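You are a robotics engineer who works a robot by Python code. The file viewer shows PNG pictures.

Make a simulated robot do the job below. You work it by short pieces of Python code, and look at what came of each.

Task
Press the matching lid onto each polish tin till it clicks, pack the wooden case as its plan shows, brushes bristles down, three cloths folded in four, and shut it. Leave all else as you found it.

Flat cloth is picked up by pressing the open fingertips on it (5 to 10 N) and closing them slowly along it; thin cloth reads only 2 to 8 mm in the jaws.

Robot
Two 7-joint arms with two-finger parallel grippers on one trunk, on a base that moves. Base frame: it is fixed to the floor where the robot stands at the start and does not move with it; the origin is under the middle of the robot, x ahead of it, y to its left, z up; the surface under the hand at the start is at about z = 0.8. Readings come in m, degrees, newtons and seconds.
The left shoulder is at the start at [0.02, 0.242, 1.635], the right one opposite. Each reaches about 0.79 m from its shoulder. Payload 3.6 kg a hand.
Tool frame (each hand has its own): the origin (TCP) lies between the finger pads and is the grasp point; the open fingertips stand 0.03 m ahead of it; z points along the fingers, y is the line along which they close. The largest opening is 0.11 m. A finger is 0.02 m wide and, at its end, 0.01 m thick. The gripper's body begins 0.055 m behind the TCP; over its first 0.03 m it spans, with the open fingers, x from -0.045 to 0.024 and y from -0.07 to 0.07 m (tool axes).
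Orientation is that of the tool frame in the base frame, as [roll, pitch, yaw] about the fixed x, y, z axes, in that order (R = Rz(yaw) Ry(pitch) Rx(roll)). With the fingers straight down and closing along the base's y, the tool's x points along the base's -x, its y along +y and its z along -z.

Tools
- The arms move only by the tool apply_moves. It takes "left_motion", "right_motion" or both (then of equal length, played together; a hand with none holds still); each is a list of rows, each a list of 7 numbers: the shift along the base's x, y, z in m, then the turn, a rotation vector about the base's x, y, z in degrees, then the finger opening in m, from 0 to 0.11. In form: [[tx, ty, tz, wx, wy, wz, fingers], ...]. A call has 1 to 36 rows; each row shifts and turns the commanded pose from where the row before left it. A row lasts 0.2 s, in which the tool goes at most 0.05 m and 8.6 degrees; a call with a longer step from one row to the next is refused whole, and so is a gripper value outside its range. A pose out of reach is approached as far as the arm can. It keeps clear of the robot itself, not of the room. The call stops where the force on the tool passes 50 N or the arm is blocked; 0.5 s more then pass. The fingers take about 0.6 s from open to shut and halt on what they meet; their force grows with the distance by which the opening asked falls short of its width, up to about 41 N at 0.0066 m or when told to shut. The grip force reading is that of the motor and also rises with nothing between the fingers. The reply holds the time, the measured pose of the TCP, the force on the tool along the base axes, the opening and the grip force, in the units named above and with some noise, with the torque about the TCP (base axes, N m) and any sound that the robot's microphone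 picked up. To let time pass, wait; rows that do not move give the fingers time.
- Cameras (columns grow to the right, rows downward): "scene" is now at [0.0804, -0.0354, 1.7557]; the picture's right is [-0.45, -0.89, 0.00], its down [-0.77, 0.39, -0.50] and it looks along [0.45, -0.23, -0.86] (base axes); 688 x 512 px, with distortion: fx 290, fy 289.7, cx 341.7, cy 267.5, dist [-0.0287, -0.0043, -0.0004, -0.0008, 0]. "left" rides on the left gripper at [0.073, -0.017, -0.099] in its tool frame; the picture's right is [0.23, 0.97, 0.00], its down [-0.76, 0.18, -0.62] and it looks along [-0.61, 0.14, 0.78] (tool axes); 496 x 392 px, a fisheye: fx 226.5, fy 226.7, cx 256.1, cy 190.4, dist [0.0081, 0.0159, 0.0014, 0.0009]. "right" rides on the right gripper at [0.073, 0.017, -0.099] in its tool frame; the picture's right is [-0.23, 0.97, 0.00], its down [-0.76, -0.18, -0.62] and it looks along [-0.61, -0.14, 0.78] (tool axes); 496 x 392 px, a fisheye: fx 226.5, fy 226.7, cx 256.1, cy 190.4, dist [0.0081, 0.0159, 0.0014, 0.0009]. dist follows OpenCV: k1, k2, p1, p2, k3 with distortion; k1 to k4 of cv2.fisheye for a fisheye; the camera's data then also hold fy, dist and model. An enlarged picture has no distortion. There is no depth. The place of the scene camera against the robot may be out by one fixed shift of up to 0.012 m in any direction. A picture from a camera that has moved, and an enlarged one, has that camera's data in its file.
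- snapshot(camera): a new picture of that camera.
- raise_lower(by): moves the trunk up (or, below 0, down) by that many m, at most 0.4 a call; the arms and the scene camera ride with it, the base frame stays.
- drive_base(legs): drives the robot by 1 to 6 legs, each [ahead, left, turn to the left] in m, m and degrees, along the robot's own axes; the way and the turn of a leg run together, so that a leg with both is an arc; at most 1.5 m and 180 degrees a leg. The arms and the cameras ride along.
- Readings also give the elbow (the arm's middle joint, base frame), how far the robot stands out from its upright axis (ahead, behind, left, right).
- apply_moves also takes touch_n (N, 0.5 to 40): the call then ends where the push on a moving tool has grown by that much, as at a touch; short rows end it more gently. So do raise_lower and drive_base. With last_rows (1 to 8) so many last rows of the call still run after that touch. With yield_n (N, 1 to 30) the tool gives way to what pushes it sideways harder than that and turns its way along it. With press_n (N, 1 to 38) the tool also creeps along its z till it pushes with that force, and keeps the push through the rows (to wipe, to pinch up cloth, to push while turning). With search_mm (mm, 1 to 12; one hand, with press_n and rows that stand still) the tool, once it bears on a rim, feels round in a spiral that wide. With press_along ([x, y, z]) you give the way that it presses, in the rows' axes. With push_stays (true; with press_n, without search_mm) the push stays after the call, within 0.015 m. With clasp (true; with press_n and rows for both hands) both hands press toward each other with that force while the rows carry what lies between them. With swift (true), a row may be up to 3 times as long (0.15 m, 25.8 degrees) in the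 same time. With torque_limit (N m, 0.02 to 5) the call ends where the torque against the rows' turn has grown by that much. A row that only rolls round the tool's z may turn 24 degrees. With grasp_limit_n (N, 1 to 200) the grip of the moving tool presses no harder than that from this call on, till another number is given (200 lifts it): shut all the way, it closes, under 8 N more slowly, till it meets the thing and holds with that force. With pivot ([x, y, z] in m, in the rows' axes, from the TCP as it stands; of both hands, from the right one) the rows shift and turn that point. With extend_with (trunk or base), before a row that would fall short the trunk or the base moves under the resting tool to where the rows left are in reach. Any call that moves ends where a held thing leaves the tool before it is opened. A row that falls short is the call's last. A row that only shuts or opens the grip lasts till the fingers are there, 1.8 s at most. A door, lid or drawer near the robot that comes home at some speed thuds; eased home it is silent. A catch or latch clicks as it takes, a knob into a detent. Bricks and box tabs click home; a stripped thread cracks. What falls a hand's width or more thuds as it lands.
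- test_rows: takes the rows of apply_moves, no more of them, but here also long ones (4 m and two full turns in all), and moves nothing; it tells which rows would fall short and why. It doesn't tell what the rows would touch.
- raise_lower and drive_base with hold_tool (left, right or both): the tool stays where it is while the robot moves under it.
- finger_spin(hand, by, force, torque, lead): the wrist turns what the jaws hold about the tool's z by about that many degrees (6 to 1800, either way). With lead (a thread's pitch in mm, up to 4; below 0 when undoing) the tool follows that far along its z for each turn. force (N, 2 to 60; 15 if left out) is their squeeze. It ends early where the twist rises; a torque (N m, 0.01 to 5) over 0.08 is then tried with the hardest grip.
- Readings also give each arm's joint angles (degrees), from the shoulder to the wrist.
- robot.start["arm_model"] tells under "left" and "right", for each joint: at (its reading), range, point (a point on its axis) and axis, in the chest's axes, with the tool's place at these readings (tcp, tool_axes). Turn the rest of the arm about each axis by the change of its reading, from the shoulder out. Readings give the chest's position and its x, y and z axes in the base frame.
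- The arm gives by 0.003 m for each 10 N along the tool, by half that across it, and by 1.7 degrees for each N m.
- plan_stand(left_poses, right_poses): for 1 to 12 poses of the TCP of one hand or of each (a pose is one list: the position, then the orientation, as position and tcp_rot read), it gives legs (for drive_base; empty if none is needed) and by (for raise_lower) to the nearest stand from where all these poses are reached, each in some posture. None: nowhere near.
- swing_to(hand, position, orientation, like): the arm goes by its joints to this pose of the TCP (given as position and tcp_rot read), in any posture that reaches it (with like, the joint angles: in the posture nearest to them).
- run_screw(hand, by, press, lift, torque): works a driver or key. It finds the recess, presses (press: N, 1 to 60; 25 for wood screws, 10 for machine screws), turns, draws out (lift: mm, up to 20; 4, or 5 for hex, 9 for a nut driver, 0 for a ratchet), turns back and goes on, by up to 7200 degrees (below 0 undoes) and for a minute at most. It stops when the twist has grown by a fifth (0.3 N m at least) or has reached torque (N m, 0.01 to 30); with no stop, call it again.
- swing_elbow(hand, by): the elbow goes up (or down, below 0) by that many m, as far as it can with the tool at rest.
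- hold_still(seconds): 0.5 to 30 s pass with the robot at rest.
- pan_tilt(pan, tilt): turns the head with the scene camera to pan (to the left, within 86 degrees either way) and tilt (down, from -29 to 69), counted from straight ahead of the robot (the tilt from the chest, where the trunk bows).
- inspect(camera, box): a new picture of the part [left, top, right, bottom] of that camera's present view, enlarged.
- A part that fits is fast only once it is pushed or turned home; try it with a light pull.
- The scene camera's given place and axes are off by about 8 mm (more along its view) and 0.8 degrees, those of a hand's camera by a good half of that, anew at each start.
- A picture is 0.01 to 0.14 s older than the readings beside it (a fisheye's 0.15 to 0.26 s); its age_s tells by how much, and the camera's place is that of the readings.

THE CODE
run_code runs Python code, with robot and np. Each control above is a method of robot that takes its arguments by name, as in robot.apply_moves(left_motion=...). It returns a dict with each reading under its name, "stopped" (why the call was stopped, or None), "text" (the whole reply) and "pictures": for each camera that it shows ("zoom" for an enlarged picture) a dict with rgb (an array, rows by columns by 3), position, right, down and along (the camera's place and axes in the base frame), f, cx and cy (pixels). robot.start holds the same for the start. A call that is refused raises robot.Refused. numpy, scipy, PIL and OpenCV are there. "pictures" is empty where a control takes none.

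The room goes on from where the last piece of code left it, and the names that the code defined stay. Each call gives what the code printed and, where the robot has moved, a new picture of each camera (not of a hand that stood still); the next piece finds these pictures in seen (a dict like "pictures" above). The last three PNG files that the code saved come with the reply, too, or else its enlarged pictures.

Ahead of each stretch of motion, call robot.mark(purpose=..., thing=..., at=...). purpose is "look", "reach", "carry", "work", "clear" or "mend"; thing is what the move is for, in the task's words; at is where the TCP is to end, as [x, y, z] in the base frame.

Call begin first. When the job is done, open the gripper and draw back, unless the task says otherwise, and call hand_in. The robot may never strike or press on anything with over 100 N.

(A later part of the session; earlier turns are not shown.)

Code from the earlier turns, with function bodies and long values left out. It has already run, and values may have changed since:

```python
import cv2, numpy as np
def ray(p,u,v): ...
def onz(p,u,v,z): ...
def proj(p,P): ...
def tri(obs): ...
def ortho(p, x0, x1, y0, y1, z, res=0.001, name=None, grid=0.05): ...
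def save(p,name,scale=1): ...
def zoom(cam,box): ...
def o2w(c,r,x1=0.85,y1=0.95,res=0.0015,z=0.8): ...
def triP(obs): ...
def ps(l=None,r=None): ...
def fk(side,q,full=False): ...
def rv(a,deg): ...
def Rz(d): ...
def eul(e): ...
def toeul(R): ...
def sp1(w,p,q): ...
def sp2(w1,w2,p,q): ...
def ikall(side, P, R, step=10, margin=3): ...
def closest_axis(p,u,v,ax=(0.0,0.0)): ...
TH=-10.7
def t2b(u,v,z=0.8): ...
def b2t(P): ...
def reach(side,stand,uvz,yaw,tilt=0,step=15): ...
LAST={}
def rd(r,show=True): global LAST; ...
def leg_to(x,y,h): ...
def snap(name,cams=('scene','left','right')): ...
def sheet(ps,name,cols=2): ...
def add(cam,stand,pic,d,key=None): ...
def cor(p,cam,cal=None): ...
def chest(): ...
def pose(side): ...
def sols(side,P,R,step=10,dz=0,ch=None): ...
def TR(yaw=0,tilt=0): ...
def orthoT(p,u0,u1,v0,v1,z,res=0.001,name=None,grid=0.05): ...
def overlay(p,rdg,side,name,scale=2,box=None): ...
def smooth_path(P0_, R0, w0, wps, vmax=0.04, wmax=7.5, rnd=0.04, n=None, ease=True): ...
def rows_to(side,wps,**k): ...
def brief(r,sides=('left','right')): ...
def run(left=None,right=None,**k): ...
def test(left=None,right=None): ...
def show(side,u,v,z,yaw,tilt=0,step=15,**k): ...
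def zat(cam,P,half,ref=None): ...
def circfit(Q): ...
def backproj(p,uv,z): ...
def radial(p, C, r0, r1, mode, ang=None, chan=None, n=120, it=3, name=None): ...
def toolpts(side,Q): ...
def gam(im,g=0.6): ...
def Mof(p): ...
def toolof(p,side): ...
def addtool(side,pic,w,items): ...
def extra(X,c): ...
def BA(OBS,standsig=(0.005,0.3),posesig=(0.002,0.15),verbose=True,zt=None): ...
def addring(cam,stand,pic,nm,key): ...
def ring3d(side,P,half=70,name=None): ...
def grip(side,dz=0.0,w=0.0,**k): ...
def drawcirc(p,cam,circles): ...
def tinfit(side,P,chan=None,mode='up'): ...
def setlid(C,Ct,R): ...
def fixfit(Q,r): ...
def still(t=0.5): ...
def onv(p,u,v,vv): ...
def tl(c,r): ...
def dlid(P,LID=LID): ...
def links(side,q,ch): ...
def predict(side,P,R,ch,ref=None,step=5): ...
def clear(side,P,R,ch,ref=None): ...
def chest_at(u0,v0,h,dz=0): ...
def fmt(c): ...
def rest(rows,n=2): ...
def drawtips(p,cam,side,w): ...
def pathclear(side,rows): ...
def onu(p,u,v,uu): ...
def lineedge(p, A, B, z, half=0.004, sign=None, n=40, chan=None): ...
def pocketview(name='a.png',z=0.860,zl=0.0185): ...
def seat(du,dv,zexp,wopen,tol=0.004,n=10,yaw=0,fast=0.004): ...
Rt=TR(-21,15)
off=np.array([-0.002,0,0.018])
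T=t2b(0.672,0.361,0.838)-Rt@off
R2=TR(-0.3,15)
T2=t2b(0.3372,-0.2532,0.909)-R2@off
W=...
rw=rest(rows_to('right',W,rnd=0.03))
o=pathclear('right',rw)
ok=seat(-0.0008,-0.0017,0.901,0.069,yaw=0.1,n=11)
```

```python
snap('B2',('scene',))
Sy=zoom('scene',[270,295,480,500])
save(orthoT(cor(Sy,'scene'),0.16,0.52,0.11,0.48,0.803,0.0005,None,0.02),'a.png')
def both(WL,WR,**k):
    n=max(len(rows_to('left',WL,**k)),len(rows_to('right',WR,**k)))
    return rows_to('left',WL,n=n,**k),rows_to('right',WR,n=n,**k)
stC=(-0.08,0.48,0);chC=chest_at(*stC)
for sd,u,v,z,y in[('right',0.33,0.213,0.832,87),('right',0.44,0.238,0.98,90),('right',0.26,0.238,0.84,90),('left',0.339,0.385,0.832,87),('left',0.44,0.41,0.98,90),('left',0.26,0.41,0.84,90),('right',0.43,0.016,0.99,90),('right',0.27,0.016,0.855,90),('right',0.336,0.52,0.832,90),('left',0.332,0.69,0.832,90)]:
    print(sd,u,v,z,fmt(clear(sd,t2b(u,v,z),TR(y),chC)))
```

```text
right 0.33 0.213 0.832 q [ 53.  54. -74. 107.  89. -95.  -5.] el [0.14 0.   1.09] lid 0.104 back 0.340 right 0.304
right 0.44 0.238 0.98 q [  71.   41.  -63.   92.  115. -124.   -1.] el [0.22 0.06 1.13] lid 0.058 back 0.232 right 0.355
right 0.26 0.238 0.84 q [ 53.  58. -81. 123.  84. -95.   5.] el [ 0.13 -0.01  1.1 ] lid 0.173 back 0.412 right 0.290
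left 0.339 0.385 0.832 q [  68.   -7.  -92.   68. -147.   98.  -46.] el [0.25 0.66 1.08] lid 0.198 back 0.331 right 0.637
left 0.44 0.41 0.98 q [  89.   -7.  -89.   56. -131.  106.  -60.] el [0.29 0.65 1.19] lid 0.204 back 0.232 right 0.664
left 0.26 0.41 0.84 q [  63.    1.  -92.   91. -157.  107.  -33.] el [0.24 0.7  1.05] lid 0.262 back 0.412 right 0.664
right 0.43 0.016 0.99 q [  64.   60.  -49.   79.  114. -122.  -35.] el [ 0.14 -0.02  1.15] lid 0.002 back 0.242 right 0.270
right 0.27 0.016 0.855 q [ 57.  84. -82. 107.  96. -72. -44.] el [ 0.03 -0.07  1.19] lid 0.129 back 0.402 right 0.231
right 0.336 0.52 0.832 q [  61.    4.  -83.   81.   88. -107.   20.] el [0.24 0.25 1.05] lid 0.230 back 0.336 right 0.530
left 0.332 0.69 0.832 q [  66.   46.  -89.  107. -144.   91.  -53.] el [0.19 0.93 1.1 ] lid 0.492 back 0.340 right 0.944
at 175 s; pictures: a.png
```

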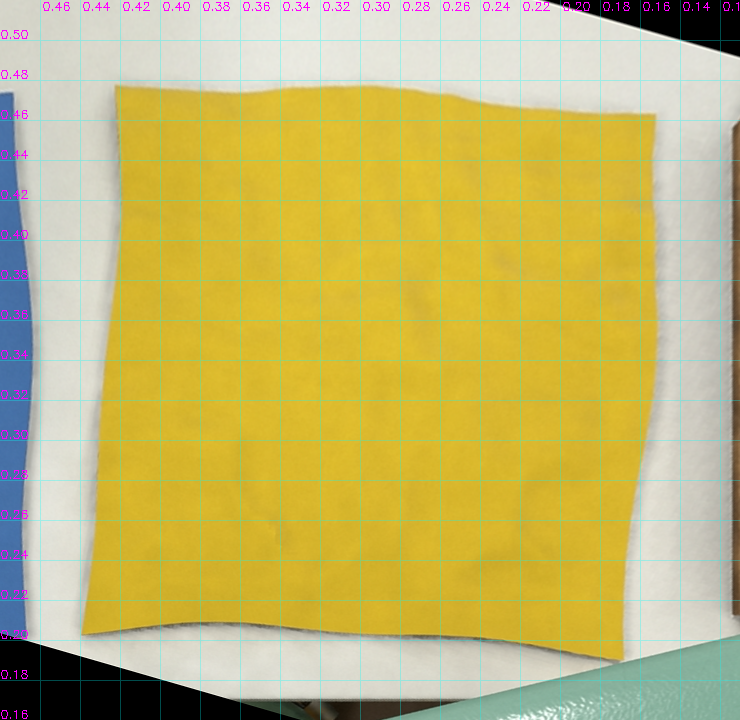

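```python
stC=(-0.08,0.46,0);x0,y0,h0=LAST['robot x, y, heading'];bC=t2b(stC[0],stC[1],0);M=Rz(h0-TH-stC[2])
def pre(P,R): return np.array([x0,y0,0])+M@(P-bC),M@R
PR,RR2=pre(t2b(0.331,0.213,0.92),TR(87.3));PL,RL2=pre(t2b(0.339,0.385,0.92),TR(87.3));print(b2t(PR),b2t(PL))
WR=[(t2b(0.33,-0.255,0.955),None,0.069),(t2b(0.365,-0.05,0.965),TR(30,5),0.06),(t2b(0.385,0.17,0.96),TR(75,0),0.05),(PR,RR2,0.05)]
WL=[(t2b(0.40,0.60,0.95),TR(55),0.05),(PL,RL2,0.05)]
rl,rr=both(WL,WR,rnd=0.022);print(len(rl));o=pathclear('right',rr);test(left=rl,right=rr)
```

```text
[0.4503 0.2754 0.92  ] [0.4179 0.4445 0.92  ]
18
min clear lid/back/right [0.032 0.218 0.034] rows [10 17  0] unreach 0
TEST: every row is in reach
at 175 s; pictures: scene
```

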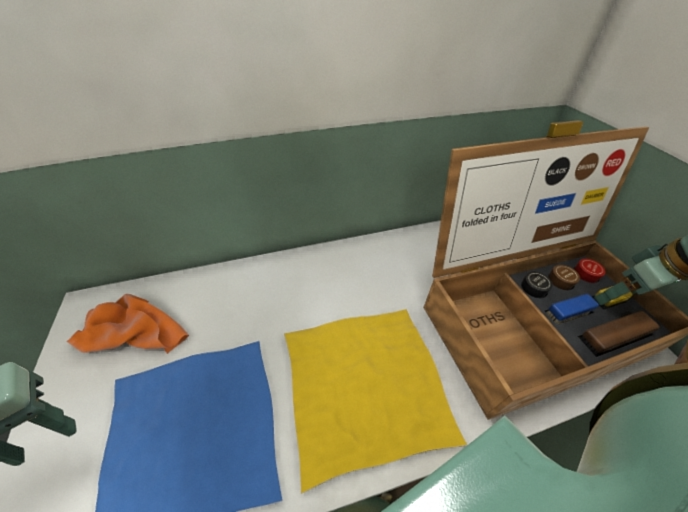

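```python
robot.mark(purpose='reach',thing='yellow cloth',at=t2b(0.335,0.30,0.833).tolist())
r=run(left=rl,right=rr)
lg=leg_to(bC[0],bC[1],TH+stC[2]);print(lg)
r=rd(robot.drive_base(legs=[lg]),False);brief(r);print(b2t([*r['robot x, y, heading'][:2],0]),r['robot x, y, heading'][2]-TH)
r=rd(robot.pan_tilt(pan=-8,tilt=50),False)
```

```text
left uvz [0.4181 0.4442 0.9203] rpy [ -0.1   0.1 101. ] F [0.4 0.5 0.3] T [-0.07  0.05  0.01] w 0.0508 grip 0.0 
    q [81.3, -1.3, -93.3, 82.2, -136.8, 103.0, -40.3] elbow [0.297 0.706 1.142]
right uvz [0.4502 0.2758 0.9199] rpy [ -0.5   0.1 100.8] F [0.  0.  0.1] T [0.01 0.01 0.01] w 0.0498 grip 0.0 
    q [61.6, 54.2, -69.7, 116.3, 105.0, -110.8, 7.2] elbow [0.337 0.01  1.117]
t 178.7 stopped: None ["left joints allow a turn about the tool's z of: [140.0, -230.0]", "right joints allow a turn about the tool's z of: [170.0, -180.0]"]
[-0.06787530410477824, 0.04881891995197581, -13.5]
left uvz [0.3385 0.3844 0.9196] rpy [-0.1  0.1 87.3] F [ 0.4  0.4 -0.2] T [-0.04  0.04  0.01] w 0.0508 grip 0.1 
    q [81.2, -1.2, -93.3, 82.4, -136.8, 102.9, -40.4] elbow [0.282 0.667 1.142]
right uvz [0.3306 0.2123 0.9203] rpy [-0.3  0.2 87.1] F [ 0.3 -0.1  0.1] T [0.01 0.05 0.01] w 0.0498 grip 0.0 
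    q [61.5, 54.5, -69.5, 116.6, 104.7, -110.6, 7.2] elbow [ 0.156 -0.019  1.117]
t 180.5 stopped: None []
[-0.0795  0.4579  0.    ] 0.29999999999999893
at 182 s; pictures: scene, right, left
```

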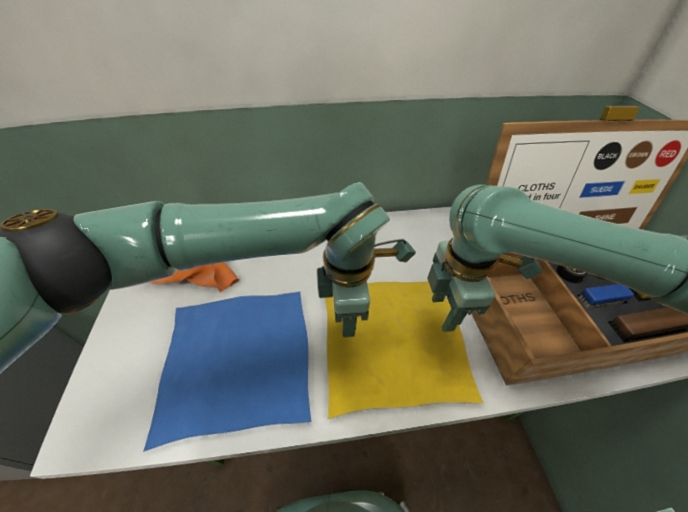

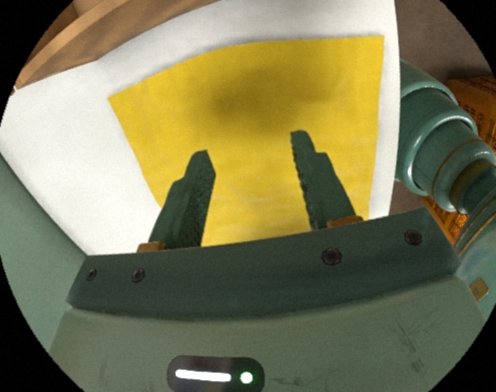

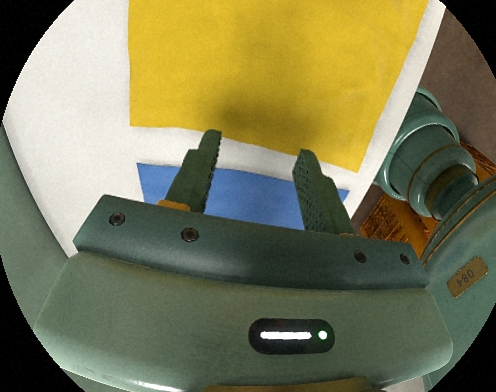

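```python
pr=cor(seen['right'],'right');pl=cor(seen['left'],'left')
a,b=b2t(onz(pr,107.5,98,0.807)),b2t(onz(pr,384,35.5,0.807));print('right',a,b,(a+b)/2)
c,d=b2t(onz(pl,130,126,0.803)),b2t(onz(pl,361,172,0.803));print('left',c,d,(c+d)/2)
mr=(a+b)/2;ml=(c+d)/2
uR=mr[0]+0.0475*(0.213-mr[1])+0.0015;uL=ml[0]+0.0475*(0.385-ml[1])+0.001;print(uR,uL)
rl,rr=both([(t2b(uL,0.385,0.841),TR(87.3),0.05)],[(t2b(uR,0.213,0.845),TR(87.3),0.05)],vmax=0.025)
r=run(left=rl,right=rr)
```

```text
right [0.4659 0.1475 0.807 ] [0.1936 0.1651 0.807 ] [0.3297 0.1563 0.807 ]
left [0.4748 0.4185 0.803 ] [0.1968 0.4311 0.803 ] [0.3358 0.4248 0.803 ]
0.3339387358487145 0.3349160121592991
left uvz [0.3346 0.3844 0.8406] rpy [-0.1  0.1 87.3] F [0.2 0.1 0.2] T [-0.03  0.    0.01] w 0.0508 grip 0.1 
    q [72.9, -3.0, -97.3, 74.7, -139.7, 94.2, -39.8] elbow [0.265 0.657 1.098]
right uvz [0.3341 0.2132 0.8447] rpy [ 0.   0.1 87.1] F [ 0.  -0.1  0.2] T [0.02 0.02 0.  ] w 0.0498 grip 0.1 
    q [52.5, 50.6, -70.1, 108.4, 91.0, -100.9, -1.2] elbow [ 0.148 -0.004  1.081]
t 183.1 stopped: None ["left joints allow a turn about the tool's z of: [140.0, -220.0]", "right joints allow a turn about the tool's z of: [170.0, -170.0]"]
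at 183 s; pictures: scene, right, left
```

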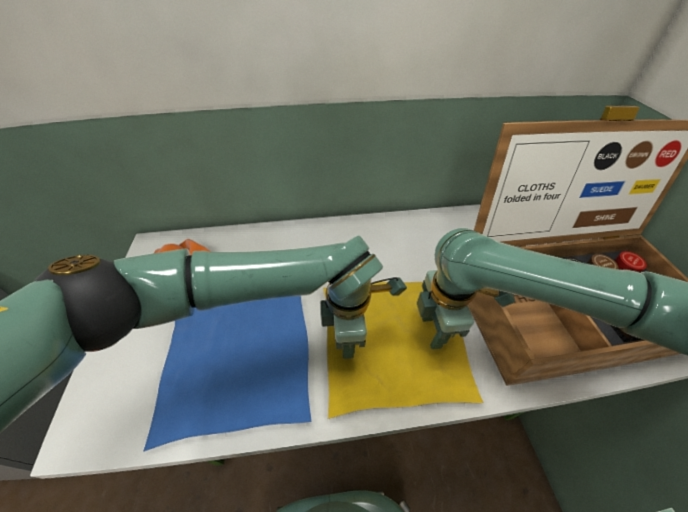

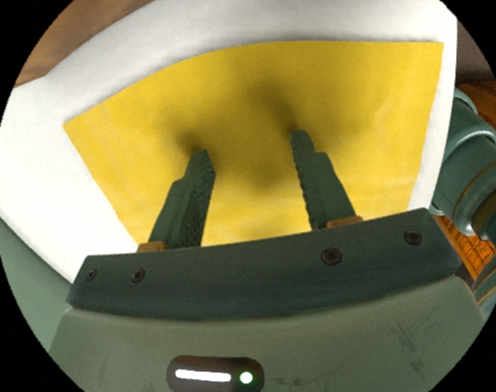

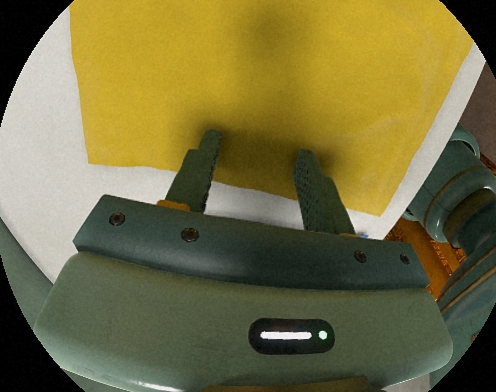

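```python
robot.mark(purpose='work',thing='pinch up the yellow cloth for the first fold',at=t2b(0.335,0.30,0.833).tolist())
def closing(w0,step=0.005,pre=4):
    ws=list(np.arange(w0-step,0.0119,-step))
    return [[0,0,0,0,0,0,w0]]*pre+[[0,0,0,0,0,0,float(w)] for w in ws]+[[0,0,0,0,0,0,0.0]]*2
cl=closing(0.05)
r=run(left=cl,right=cl,press_n=7)
Ss=zoom('scene',[310,270,500,425])
```

```text
left uvz [0.3338 0.3845 0.8309] rpy [ 0.2 -0.2 87.1] F [-0.5 -0.8  7.9] T [-0.06  0.03  0.  ] w 0.002 grip 41.1 
    q [71.9, -3.1, -97.7, 73.7, -140.1, 92.5, -39.6] elbow [0.263 0.656 1.093]
right uvz [0.3339 0.2135 0.834 ] rpy [ 0.3  0.2 87.3] F [1.2 1.  5.3] T [0.06 0.01 0.01] w 0.002 grip 40.9 
    q [51.3, 50.0, -70.2, 107.2, 88.9, -99.1, -2.7] elbow [ 0.147 -0.003  1.075]
t 187.9 stopped: None ["left joints allow a turn about the tool's z of: [140.0, -220.0]", "right joints allow a turn about the tool's z of: [170.0, -170.0]"]
at 188 s; pictures: scene, right, left, 356_zoom.png
```

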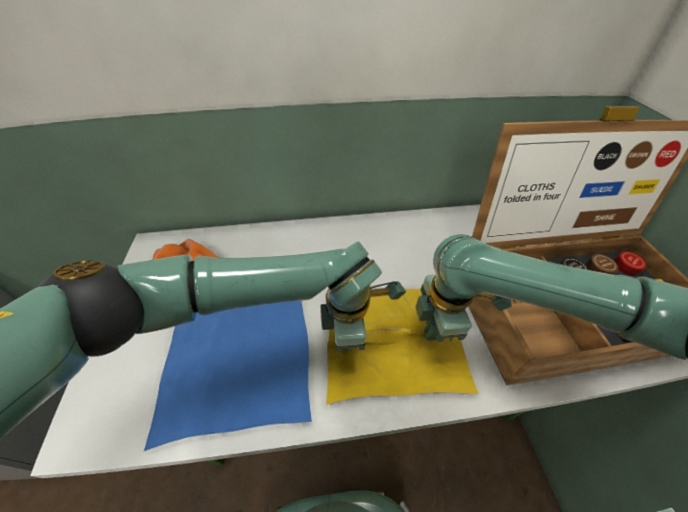

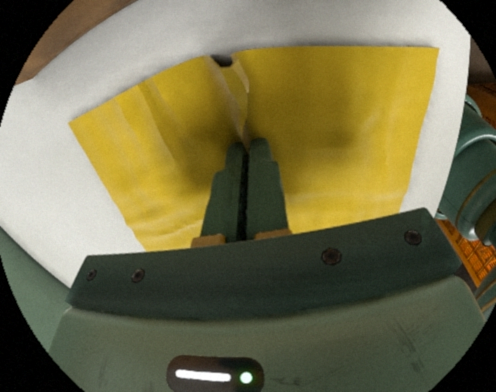

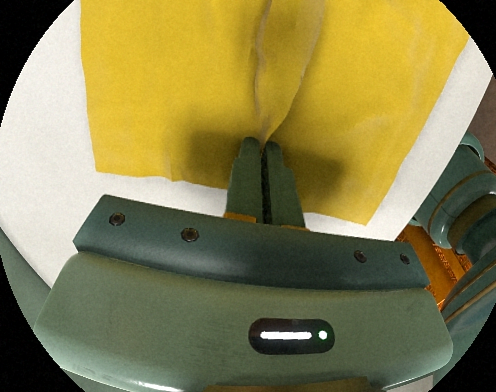

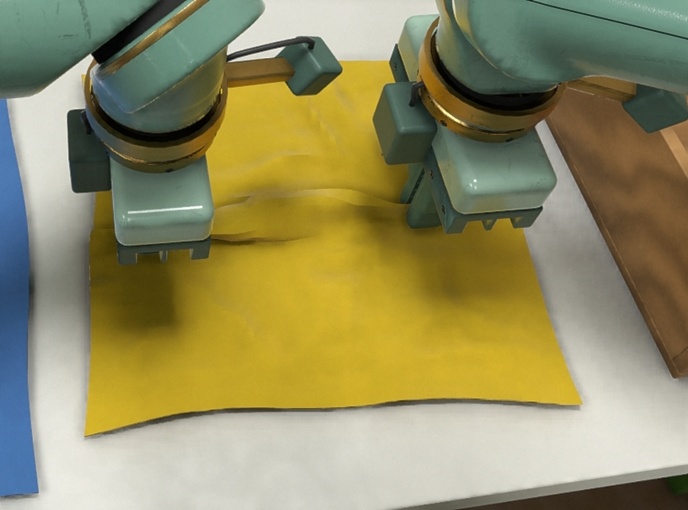

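```python
pr=cor(seen['right'],'right');pl=cor(seen['left'],'left')
print(b2t(onz(pr,69,123,0.807)),b2t(onz(pr,438,47,0.807)),b2t(onz(pl,96,171,0.803)),b2t(onz(pl,368,225,0.803)))
a=zoom('right',[190,40,300,170]);b=zoom('left',[215,60,325,190]);sheet([a,b],'a.png')
robot.mark(purpose='work',thing='fold the yellow cloth in half',at=t2b(0.40,0.32,0.985).tolist())
PL,_=pose('left');PR,_=pose('right')
rl,rr=both([(PL+t2b(0,-0.002,0.05),None,None)],[(PR+t2b(0,0.002,0.05),None,None)],vmax=0.015)
r=run(left=rl,right=rr)
Ss=zoom('scene',[310,270,500,425]);save(Ss,'b.png')
```

```text
[0.4455 0.1492 0.807 ] [0.2097 0.1657 0.807 ] [0.4595 0.4167 0.803 ] [0.2215 0.4342 0.803 ]
left uvz [0.3346 0.3834 0.8774] rpy [ 0.2 -0.1 87.2] F [-0.1  0.3 -0.3] T [-0.05 -0.03  0.  ] w 0.002 grip 41.0 
    q [77.4, -2.0, -96.4, 79.3, -137.7, 97.2, -38.7] elbow [0.275 0.663 1.121]
right uvz [0.3333 0.2141 0.8815] rpy [ 0.1  0.1 87.3] F [ 0.2 -0.1  0.2] T [0.   0.05 0.01] w 0.002 grip 40.8 
    q [56.8, 52.3, -70.0, 112.6, 97.2, -105.7, 2.9] elbow [ 0.154 -0.012  1.098]
t 189.4 stopped: None ["left joints allow a turn about the tool's z of: [140.0, -220.0]", "right joints allow a turn about the tool's z of: [170.0, -170.0]"]
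at 189 s; pictures: scene, right, left, a.png, b.png
```

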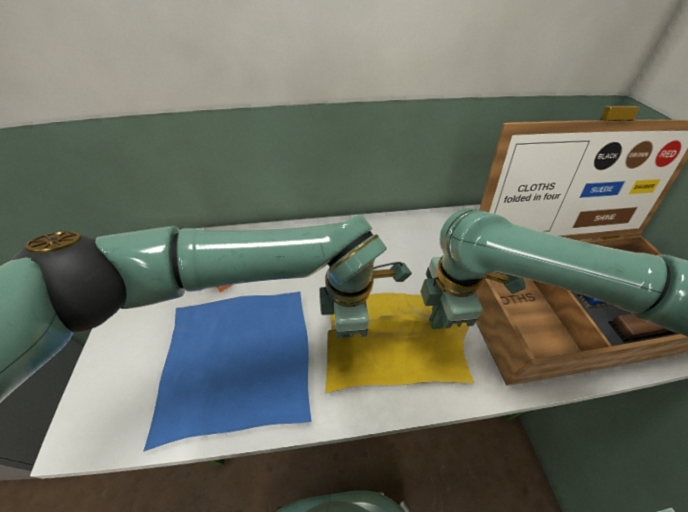

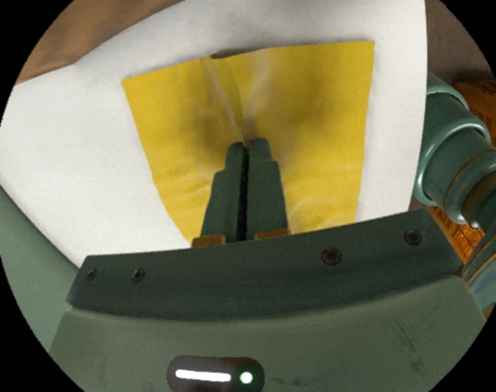

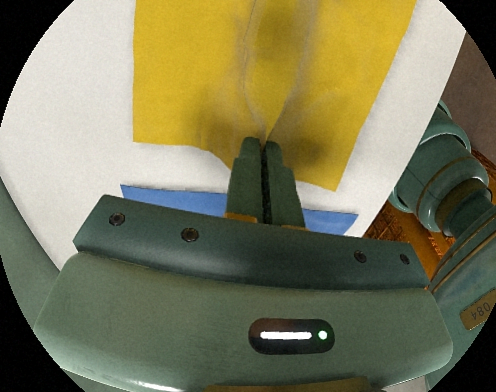

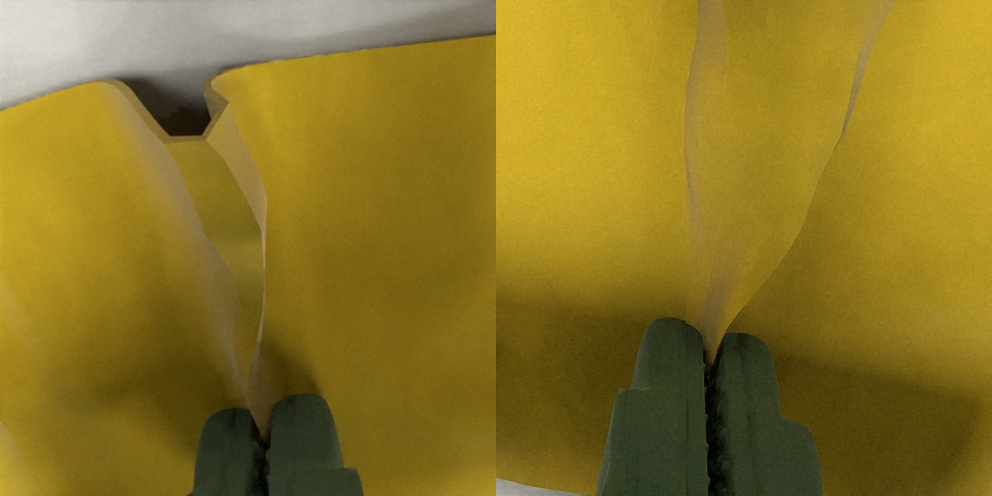

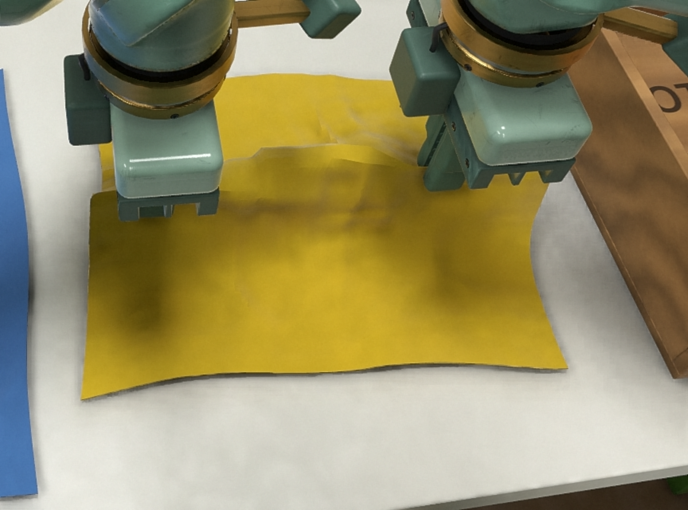

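```python
rl,rr=both([(t2b(0.34,0.385,0.945),None,None),(t2b(0.42,0.405,0.972),TR(90),None)],[(t2b(0.339,0.215,0.949),None,None),(t2b(0.424,0.235,0.976),TR(90),None)],vmax=0.022,rnd=0.04)
pathclear('right',rr)
r=run(left=rest(rl,3),right=rest(rr,3))
Ss=zoom('scene',[290,220,490,380])
```

```text
min clear lid/back/right [0.07  0.248 0.287] rows [8 8 2] unreach 0
left uvz [0.4203 0.4043 0.9722] rpy [-0.2 -0.1 90.1] F [ 0.2  0.2 -0.2] T [-0.03  0.   -0.01] w 0.002 grip 40.9 
    q [89.0, -2.0, -91.1, 66.8, -129.2, 104.4, -53.8] elbow [0.29  0.662 1.184]
right uvz [0.424  0.2356 0.976 ] rpy [ 0.   0.  90.1] F [0.1 0.  0.1] T [0.   0.03 0.  ] w 0.002 grip 41.0 
    q [74.2, 41.7, -69.4, 96.2, 114.7, -119.5, 1.2] elbow [0.22  0.031 1.14 ]
t 191.8 stopped: None ["left joints allow a turn about the tool's z of: [120.0, -240.0]", "right joints allow a turn about the tool's z of: [180.0, -190.0]"]
at 192 s; pictures: scene, right, left, 364_zoom.png
```

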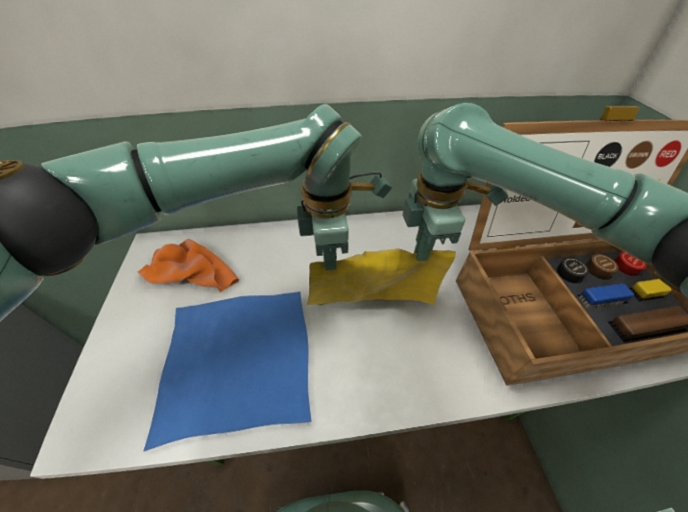

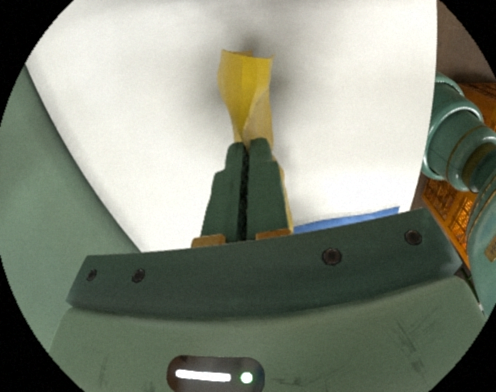

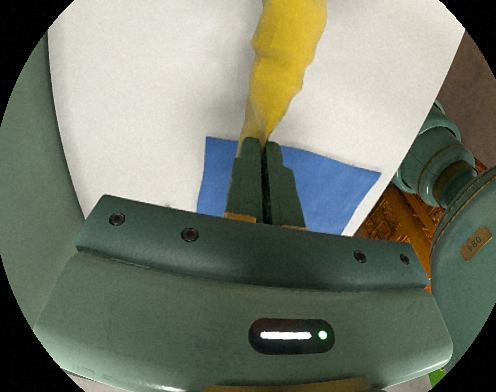

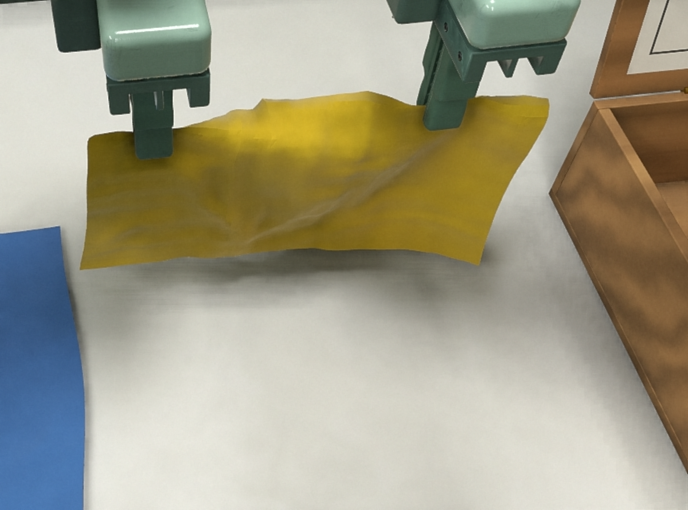

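```python
def lay(vL,vR,pts,**k):
    return both([(t2b(u,vL,z),None,None) for u,z in pts],[(t2b(u+0.004,vR,z+0.004),None,None) for u,z in pts],**k)
rl,rr=lay(0.405,0.235,[(0.405,0.95),(0.33,0.882),(0.27,0.845)],vmax=0.02,rnd=0.03)
r=run(left=rest(rl,1),right=rest(rr,1))
Ss=zoom('scene',[290,250,500,430])
```

```text
left uvz [0.2692 0.4053 0.8449] rpy [-0.3 -0.2 90. ] F [0.3 0.3 0.3] T [-0.03  0.    0.  ] w 0.002 grip 41.0 
    q [71.8, 3.0, -99.6, 93.4, -145.1, 97.6, -25.4] elbow [0.264 0.69  1.09 ]
right uvz [0.2739 0.2355 0.8491] rpy [ 0.1  0.  90.1] F [ 0.5 -0.   0.2] T [0.01 0.08 0.  ] w 0.002 grip 41.4 
    q [49.3, 53.2, -72.7, 121.5, 87.9, -103.3, 7.7] elbow [ 0.132 -0.015  1.078]
t 196.0 stopped: None ["left joints allow a turn about the tool's z of: [170.0, -210.0]", "right joints allow a turn about the tool's z of: [160.0, -180.0]"]
at 196 s; pictures: scene, right, left, 367_zoom.png
```

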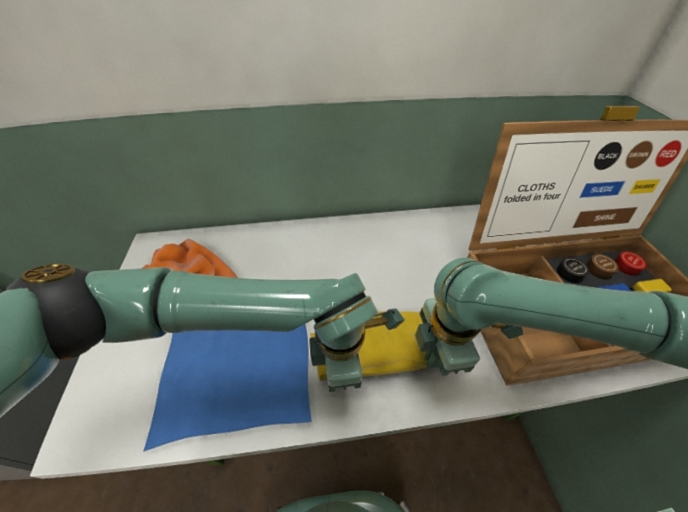

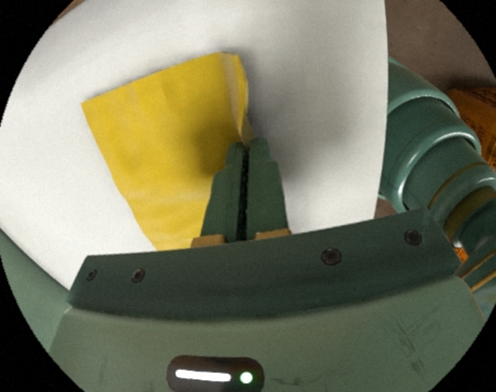

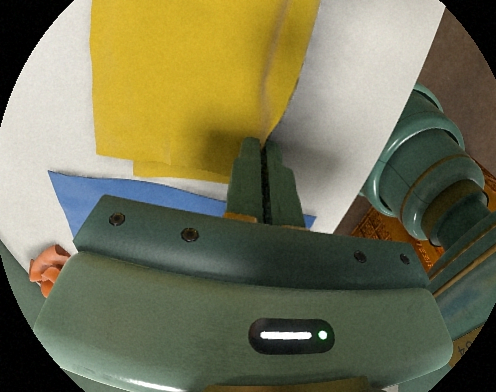

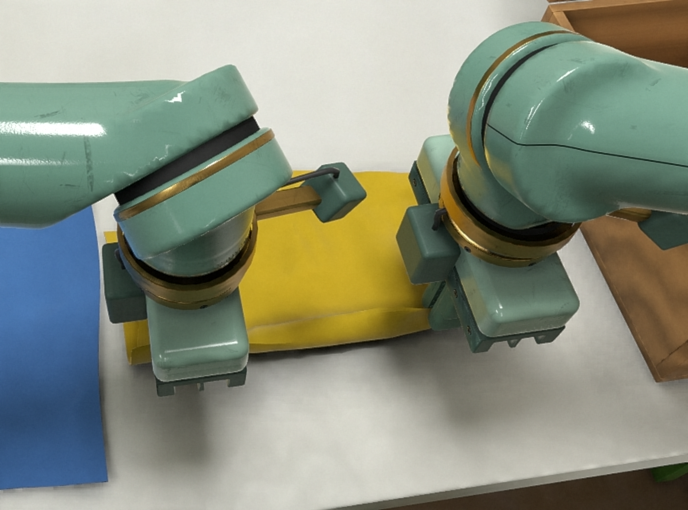

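```python
pr=cor(seen['right'],'right');pl=cor(seen['left'],'left')
print(b2t(onz(pr,81,102,0.811)),b2t(onz(pl,97,154,0.807)),b2t(onz(pl,134,175,0.803)))
robot.mark(purpose='clear',thing='yellow cloth, folded in half',at=t2b(0.25,0.32,0.90).tolist())
d=t2b(-0.008,0,0)
op=[[*d,0,0,0,0.016],[*d,0,0,0,0.032],[*d,0,0,0,0.048],[0,0,0.005,0,0,0,0.055],[0,0,0.02,0,0,0,0.055],[0,0,0.025,0,0,0,0.055],[0,0,0.01,0,0,0,0.055]]
r=run(left=rest(op),right=rest(op))
a=zoom('right',[60,20,300,240]);b=zoom('left',[90,0,330,220]);Ss=zoom('scene',[290,270,500,430]);sheet([a,b],'a.png');save(Ss,'b.png')
```

```text
[0.3793 0.168  0.811 ] [0.3952 0.4336 0.807 ] [0.3634 0.4512 0.803 ]
left uvz [0.2454 0.4056 0.905 ] rpy [-0.2  0.3 90.1] F [-0.2  0.4 -0.1] T [-0.06 -0.04  0.  ] w 0.0551 grip 0.2 
    q [79.1, 3.2, -98.2, 103.7, -141.4, 103.6, -20.0] elbow [0.28  0.691 1.127]
right uvz [0.2495 0.2348 0.9088] rpy [ 0.1  0.  90. ] F [ 0.2 -0.2  0. ] T [0.01 0.05 0.01] w 0.0551 grip 0.0 
    q [55.9, 57.7, -72.7, 132.8, 98.5, -110.8, 17.6] elbow [ 0.134 -0.031  1.108]
t 197.8 stopped: None ["left joints allow a turn about the tool's z of: [170.0, -210.0]", "right joints allow a turn about the tool's z of: [150.0, -190.0]"]
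at 198 s; pictures: scene, right, left, a.png, b.png
```

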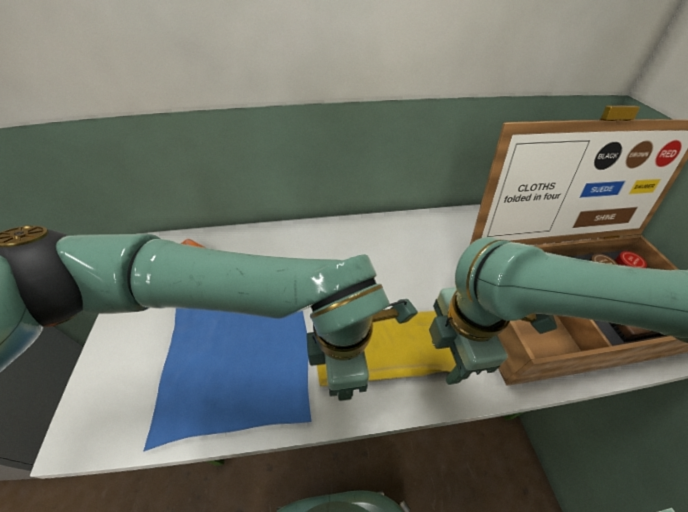

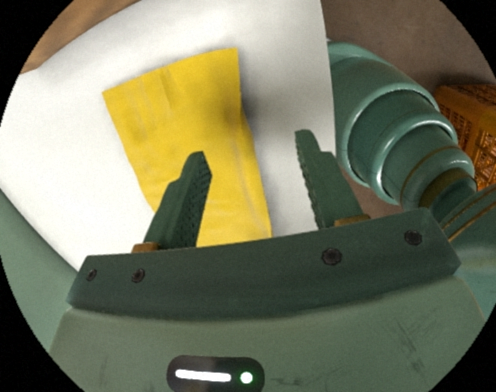

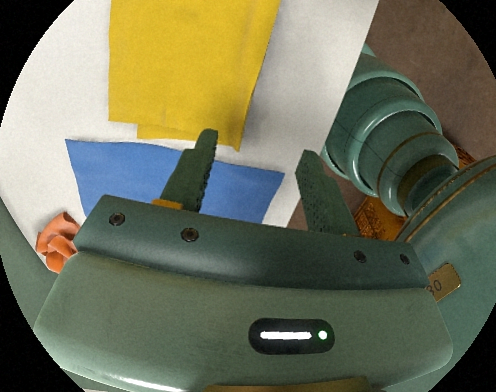

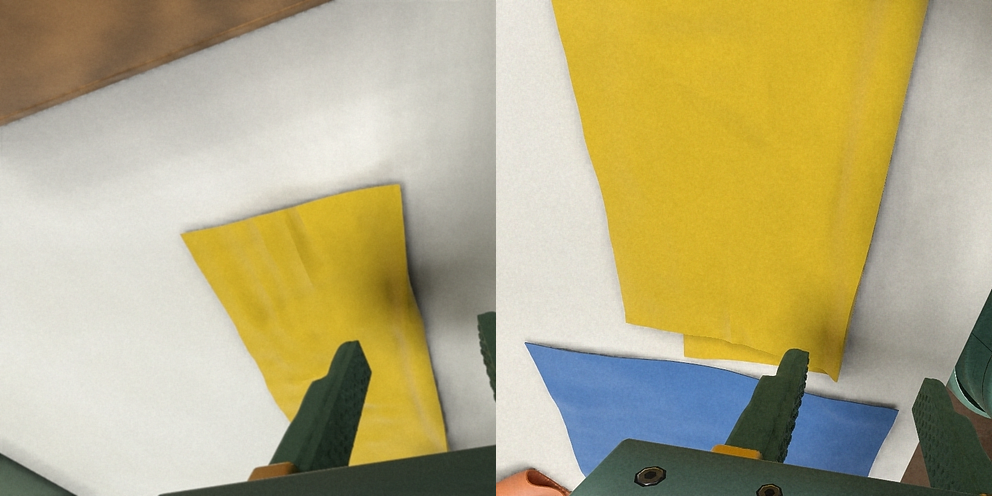

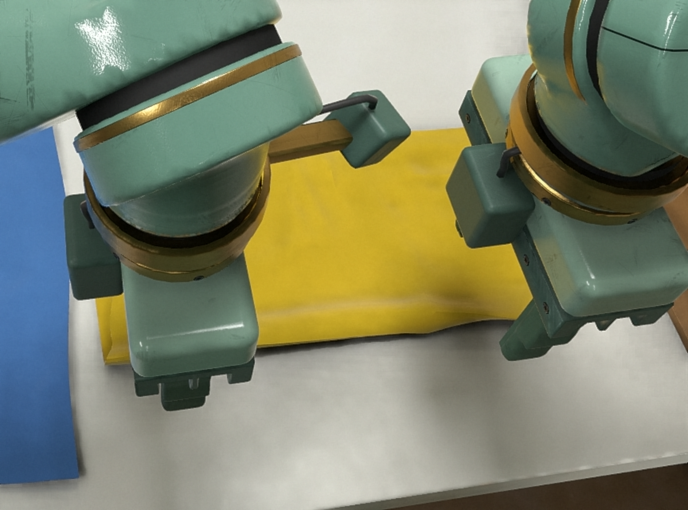

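```python
robot.mark(purpose='reach',thing='yellow cloth, middle of the strip',at=t2b(0.32,0.30,0.84).tolist())
rl,rr=both([(t2b(0.33,0.69,0.93),TR(91),0.05)],[(t2b(0.325,0.302,0.91),TR(3),0.07)],vmax=0.035)
if test(left=rl,right=rr): r=run(left=rest(rl),right=rest(rr))
Ss=zoom('scene',[290,270,500,430]);pr=cor(robot.snapshot(camera='right')['pictures']['right'],'right')
sheet([orthoT(pr,0.20,0.44,0.13,0.49,0.811,0.0005,None,0.02),orthoT(cor(Ss,'scene'),0.20,0.44,0.13,0.49,0.807,0.0005,None,0.02)],'a.png',1)
```

```text
TEST: every row is in reach
left uvz [0.3306 0.6896 0.9292] rpy [-0.2 -0.2 91. ] F [0.2 0.1 0.1] T [-0.02  0.01  0.01] w 0.0492 grip 0.1 
    q [86.4, 53.0, -98.3, 116.9, -130.8, 93.4, -51.4] elbow [0.189 0.934 1.185]
right uvz [0.3249 0.303  0.9098] rpy [-0.2 -0.2  3. ] F [ 0.1 -0.2  0.1] T [0.04 0.03 0.01] w 0.068 grip 0.1 
    q [67.1, 40.6, -78.8, 114.6, 102.9, -111.3, 104.7] elbow [0.209 0.037 1.105]
t 200.9 stopped: None ["left joints allow a turn about the tool's z of: [130.0, -250.0]", "right joints allow a turn about the tool's z of: [70.0, -290.0]"]
at 201 s; pictures: scene, right, left, a.png
```

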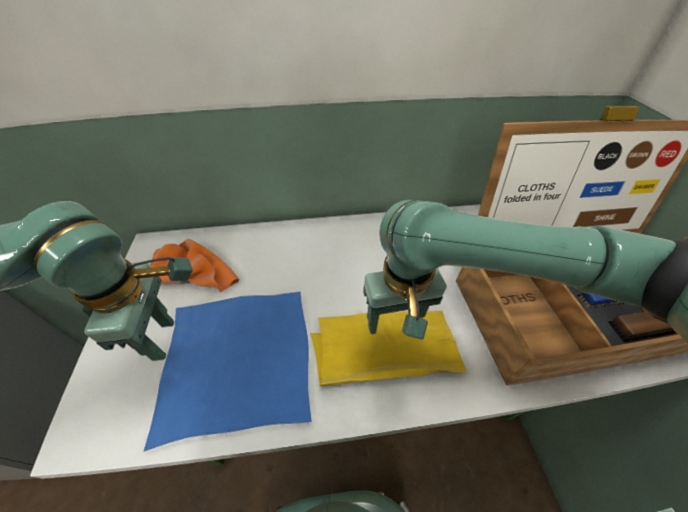

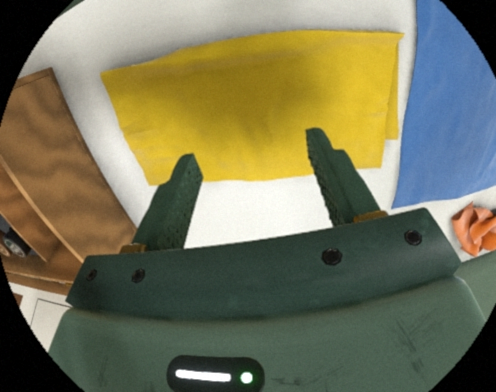

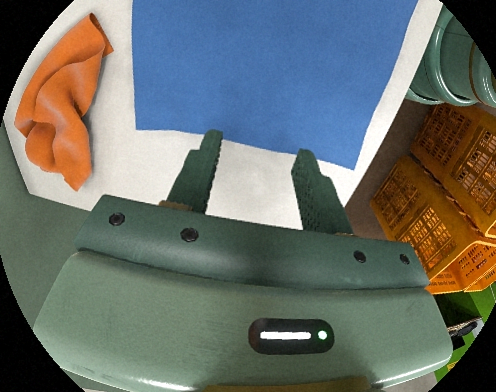

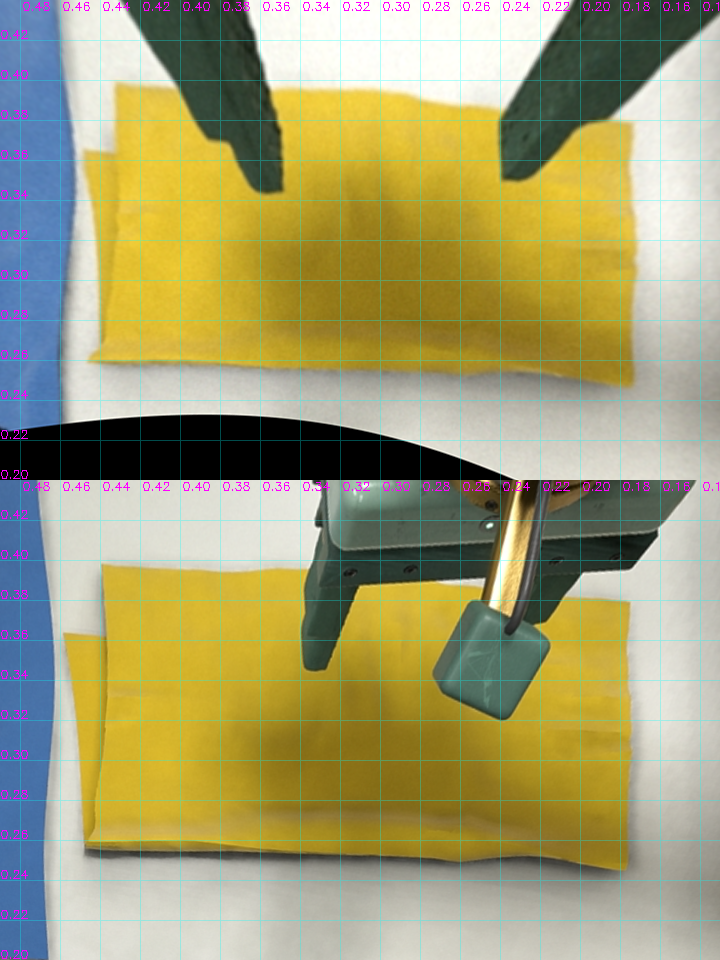

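```python
r=run(right=rows_to('right',[(t2b(0.316,0.304,0.87),TR(-3),0.068),(t2b(0.316,0.304,0.848),None,None)],vmax=0.03))
robot.mark(purpose='work',thing='pinch up the yellow cloth for the second fold',at=t2b(0.316,0.304,0.838).tolist())
r=run(right=closing(0.068),press_n=8)
a=zoom('right',[90,0,420,220]);Ss=zoom('scene',[295,280,485,410]);sheet([a,Ss],'a.png')
```

```text
right uvz [0.3161 0.3043 0.8481] rpy [ 0.1  0.  -2.8] F [ 0.2 -0.1  0. ] T [0.01 0.04 0.01] w 0.068 grip 0.0 
    q [59.3, 39.1, -80.4, 110.3, 91.1, -104.4, 105.5] elbow [0.194 0.044 1.073]
t 202.2 stopped: None ["right joints allow a turn about the tool's z of: [60.0, -270.0]"]
right uvz [0.316  0.3041 0.8338] rpy [-0.2  0.2 -2.9] F [ 0.6 -1.2  6.4] T [-0.01  0.02  0.01] w 0.004 grip 11.4 
    q [57.6, 38.7, -80.4, 108.7, 88.4, -102.2, 103.7] elbow [0.19  0.046 1.065]
t 212.4 stopped: None ["right joints allow a turn about the tool's z of: [60.0, -270.0]"]
at 212 s; pictures: scene, right, a.png
```

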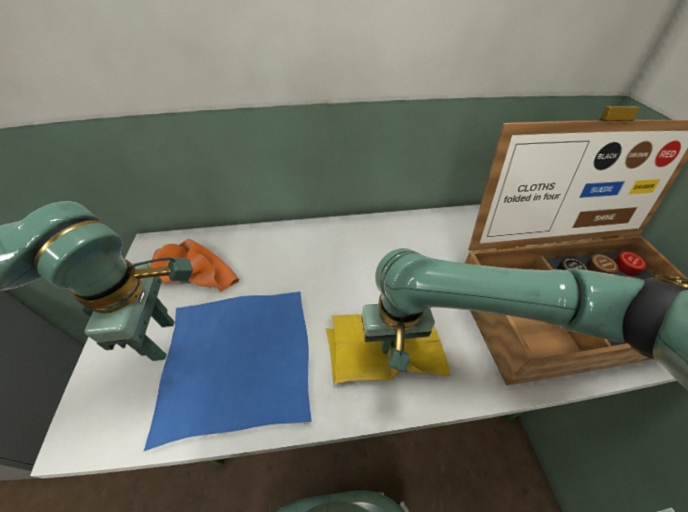

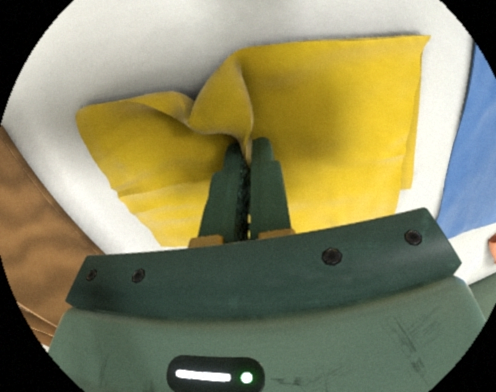

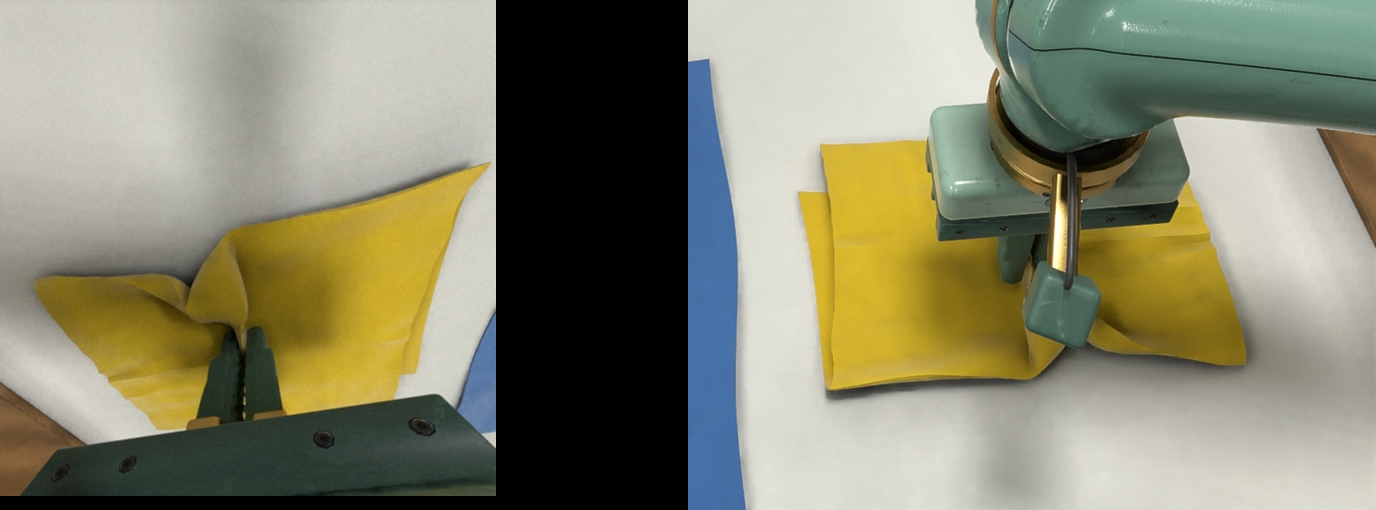

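```python
robot.mark(purpose='carry',thing='yellow cloth, folded in four, into the cloth bay',at=t2b(0.27,0.016,0.86).tolist())
rw=rest(rows_to('right',[(t2b(0.316,0.304,0.93),None,None),(t2b(0.33,0.29,0.995),TR(15),None)],vmax=0.022))
r=run(right=rw)
Ss=zoom('scene',[320,220,500,400])
for a in[(0.37,0.15,1.055,60),(0.40,0.016,1.055,90),(0.40,0.016,0.97,90),(0.27,0.016,0.86,90)]: print(a,fmt(clear('right',t2b(*a[:3]),TR(a[3]),chest())))
```

```text
right uvz [0.3301 0.29   0.9923] rpy [ 0.   0.  14.6] F [ 0.  -0.2 -0.1] T [ 0.03  0.02 -0.01] w 0.004 grip 10.9 
    q [78.1, 43.6, -76.6, 118.8, 119.1, -119.4, 99.0] elbow [0.219 0.024 1.155]
t 214.7 stopped: None ["right joints allow a turn about the tool's z of: [80.0, -290.0]"]
(0.37, 0.15, 1.055, 60) q [  75.   59.  -59.  110.  133. -133.   36.] el [ 0.16 -0.04  1.17] lid 0.074 back 0.288 right 0.265
(0.4, 0.016, 1.055, 90) q [  72.   66.  -53.   91.  128. -131.  -21.] el [ 0.13 -0.06  1.18] lid 0.040 back 0.272 right 0.244
(0.4, 0.016, 0.97, 90) q [  58.   64.  -48.   89.  113. -117.  -32.] el [ 0.12 -0.05  1.14] lid 0.023 back 0.272 right 0.249
(0.27, 0.016, 0.86, 90) q [ 56.  83. -80. 110.  95. -75. -39.] el [ 0.04 -0.09  1.19] lid 0.129 back 0.402 right 0.212
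at 215 s; pictures: scene, right, 385_zoom.png
```

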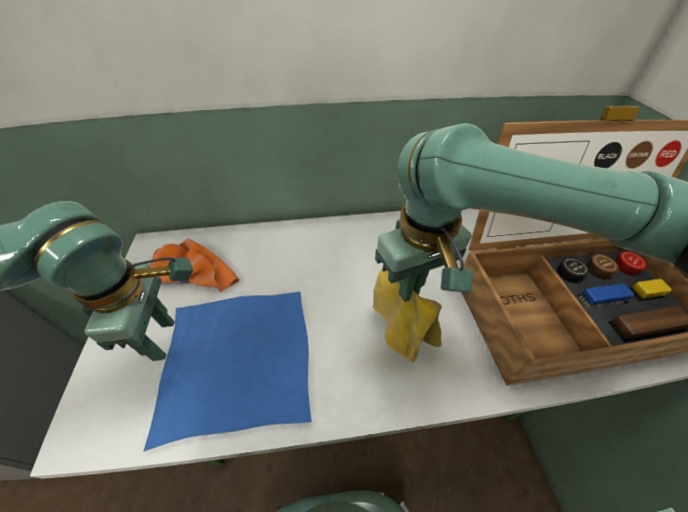

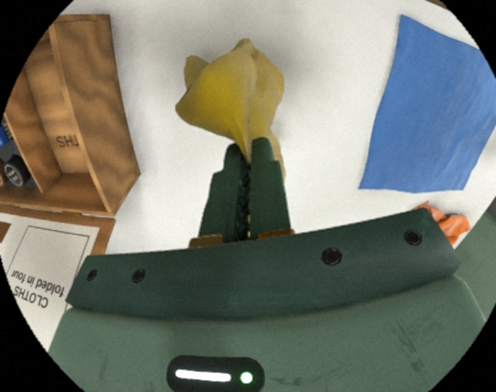

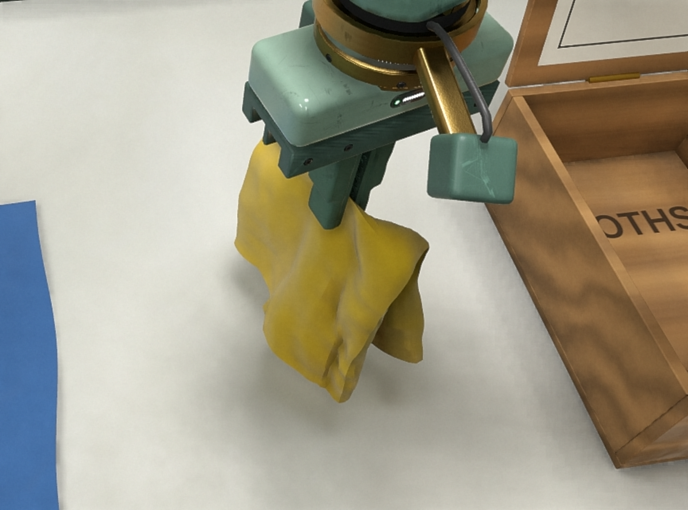

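```python
W=[(t2b(0.345,0.25,1.055),TR(35),None),(t2b(0.39,0.01,1.06),TR(90),None),(t2b(0.398,0.009,0.975),None,None)]
rw=rest(rows_to('right',W,vmax=0.028,wmax=6,rnd=0.025),3);pathclear('right',rw)
if test(right=rw): r=run(right=rw)
Ss=zoom('scene',[460,215,620,390])
```

```text
min clear lid/back/right [0.026 0.274 0.24 ] rows [16 16 12] unreach 0
TEST: every row is in reach
right uvz [0.398  0.0081 0.9745] rpy [ 0.1 -0.2 90.2] F [0.2 0.  0. ] T [0.   0.04 0.  ] w 0.004 grip 10.9 
    q [51.2, 61.4, -37.5, 89.3, 112.9, -124.3, -30.1] elbow [ 0.116 -0.047  1.125]
t 220.6 stopped: None ["right joints allow a turn about the tool's z of: [210.0, -160.0]"]
at 221 s; pictures: scene, right, 389_zoom.png
```

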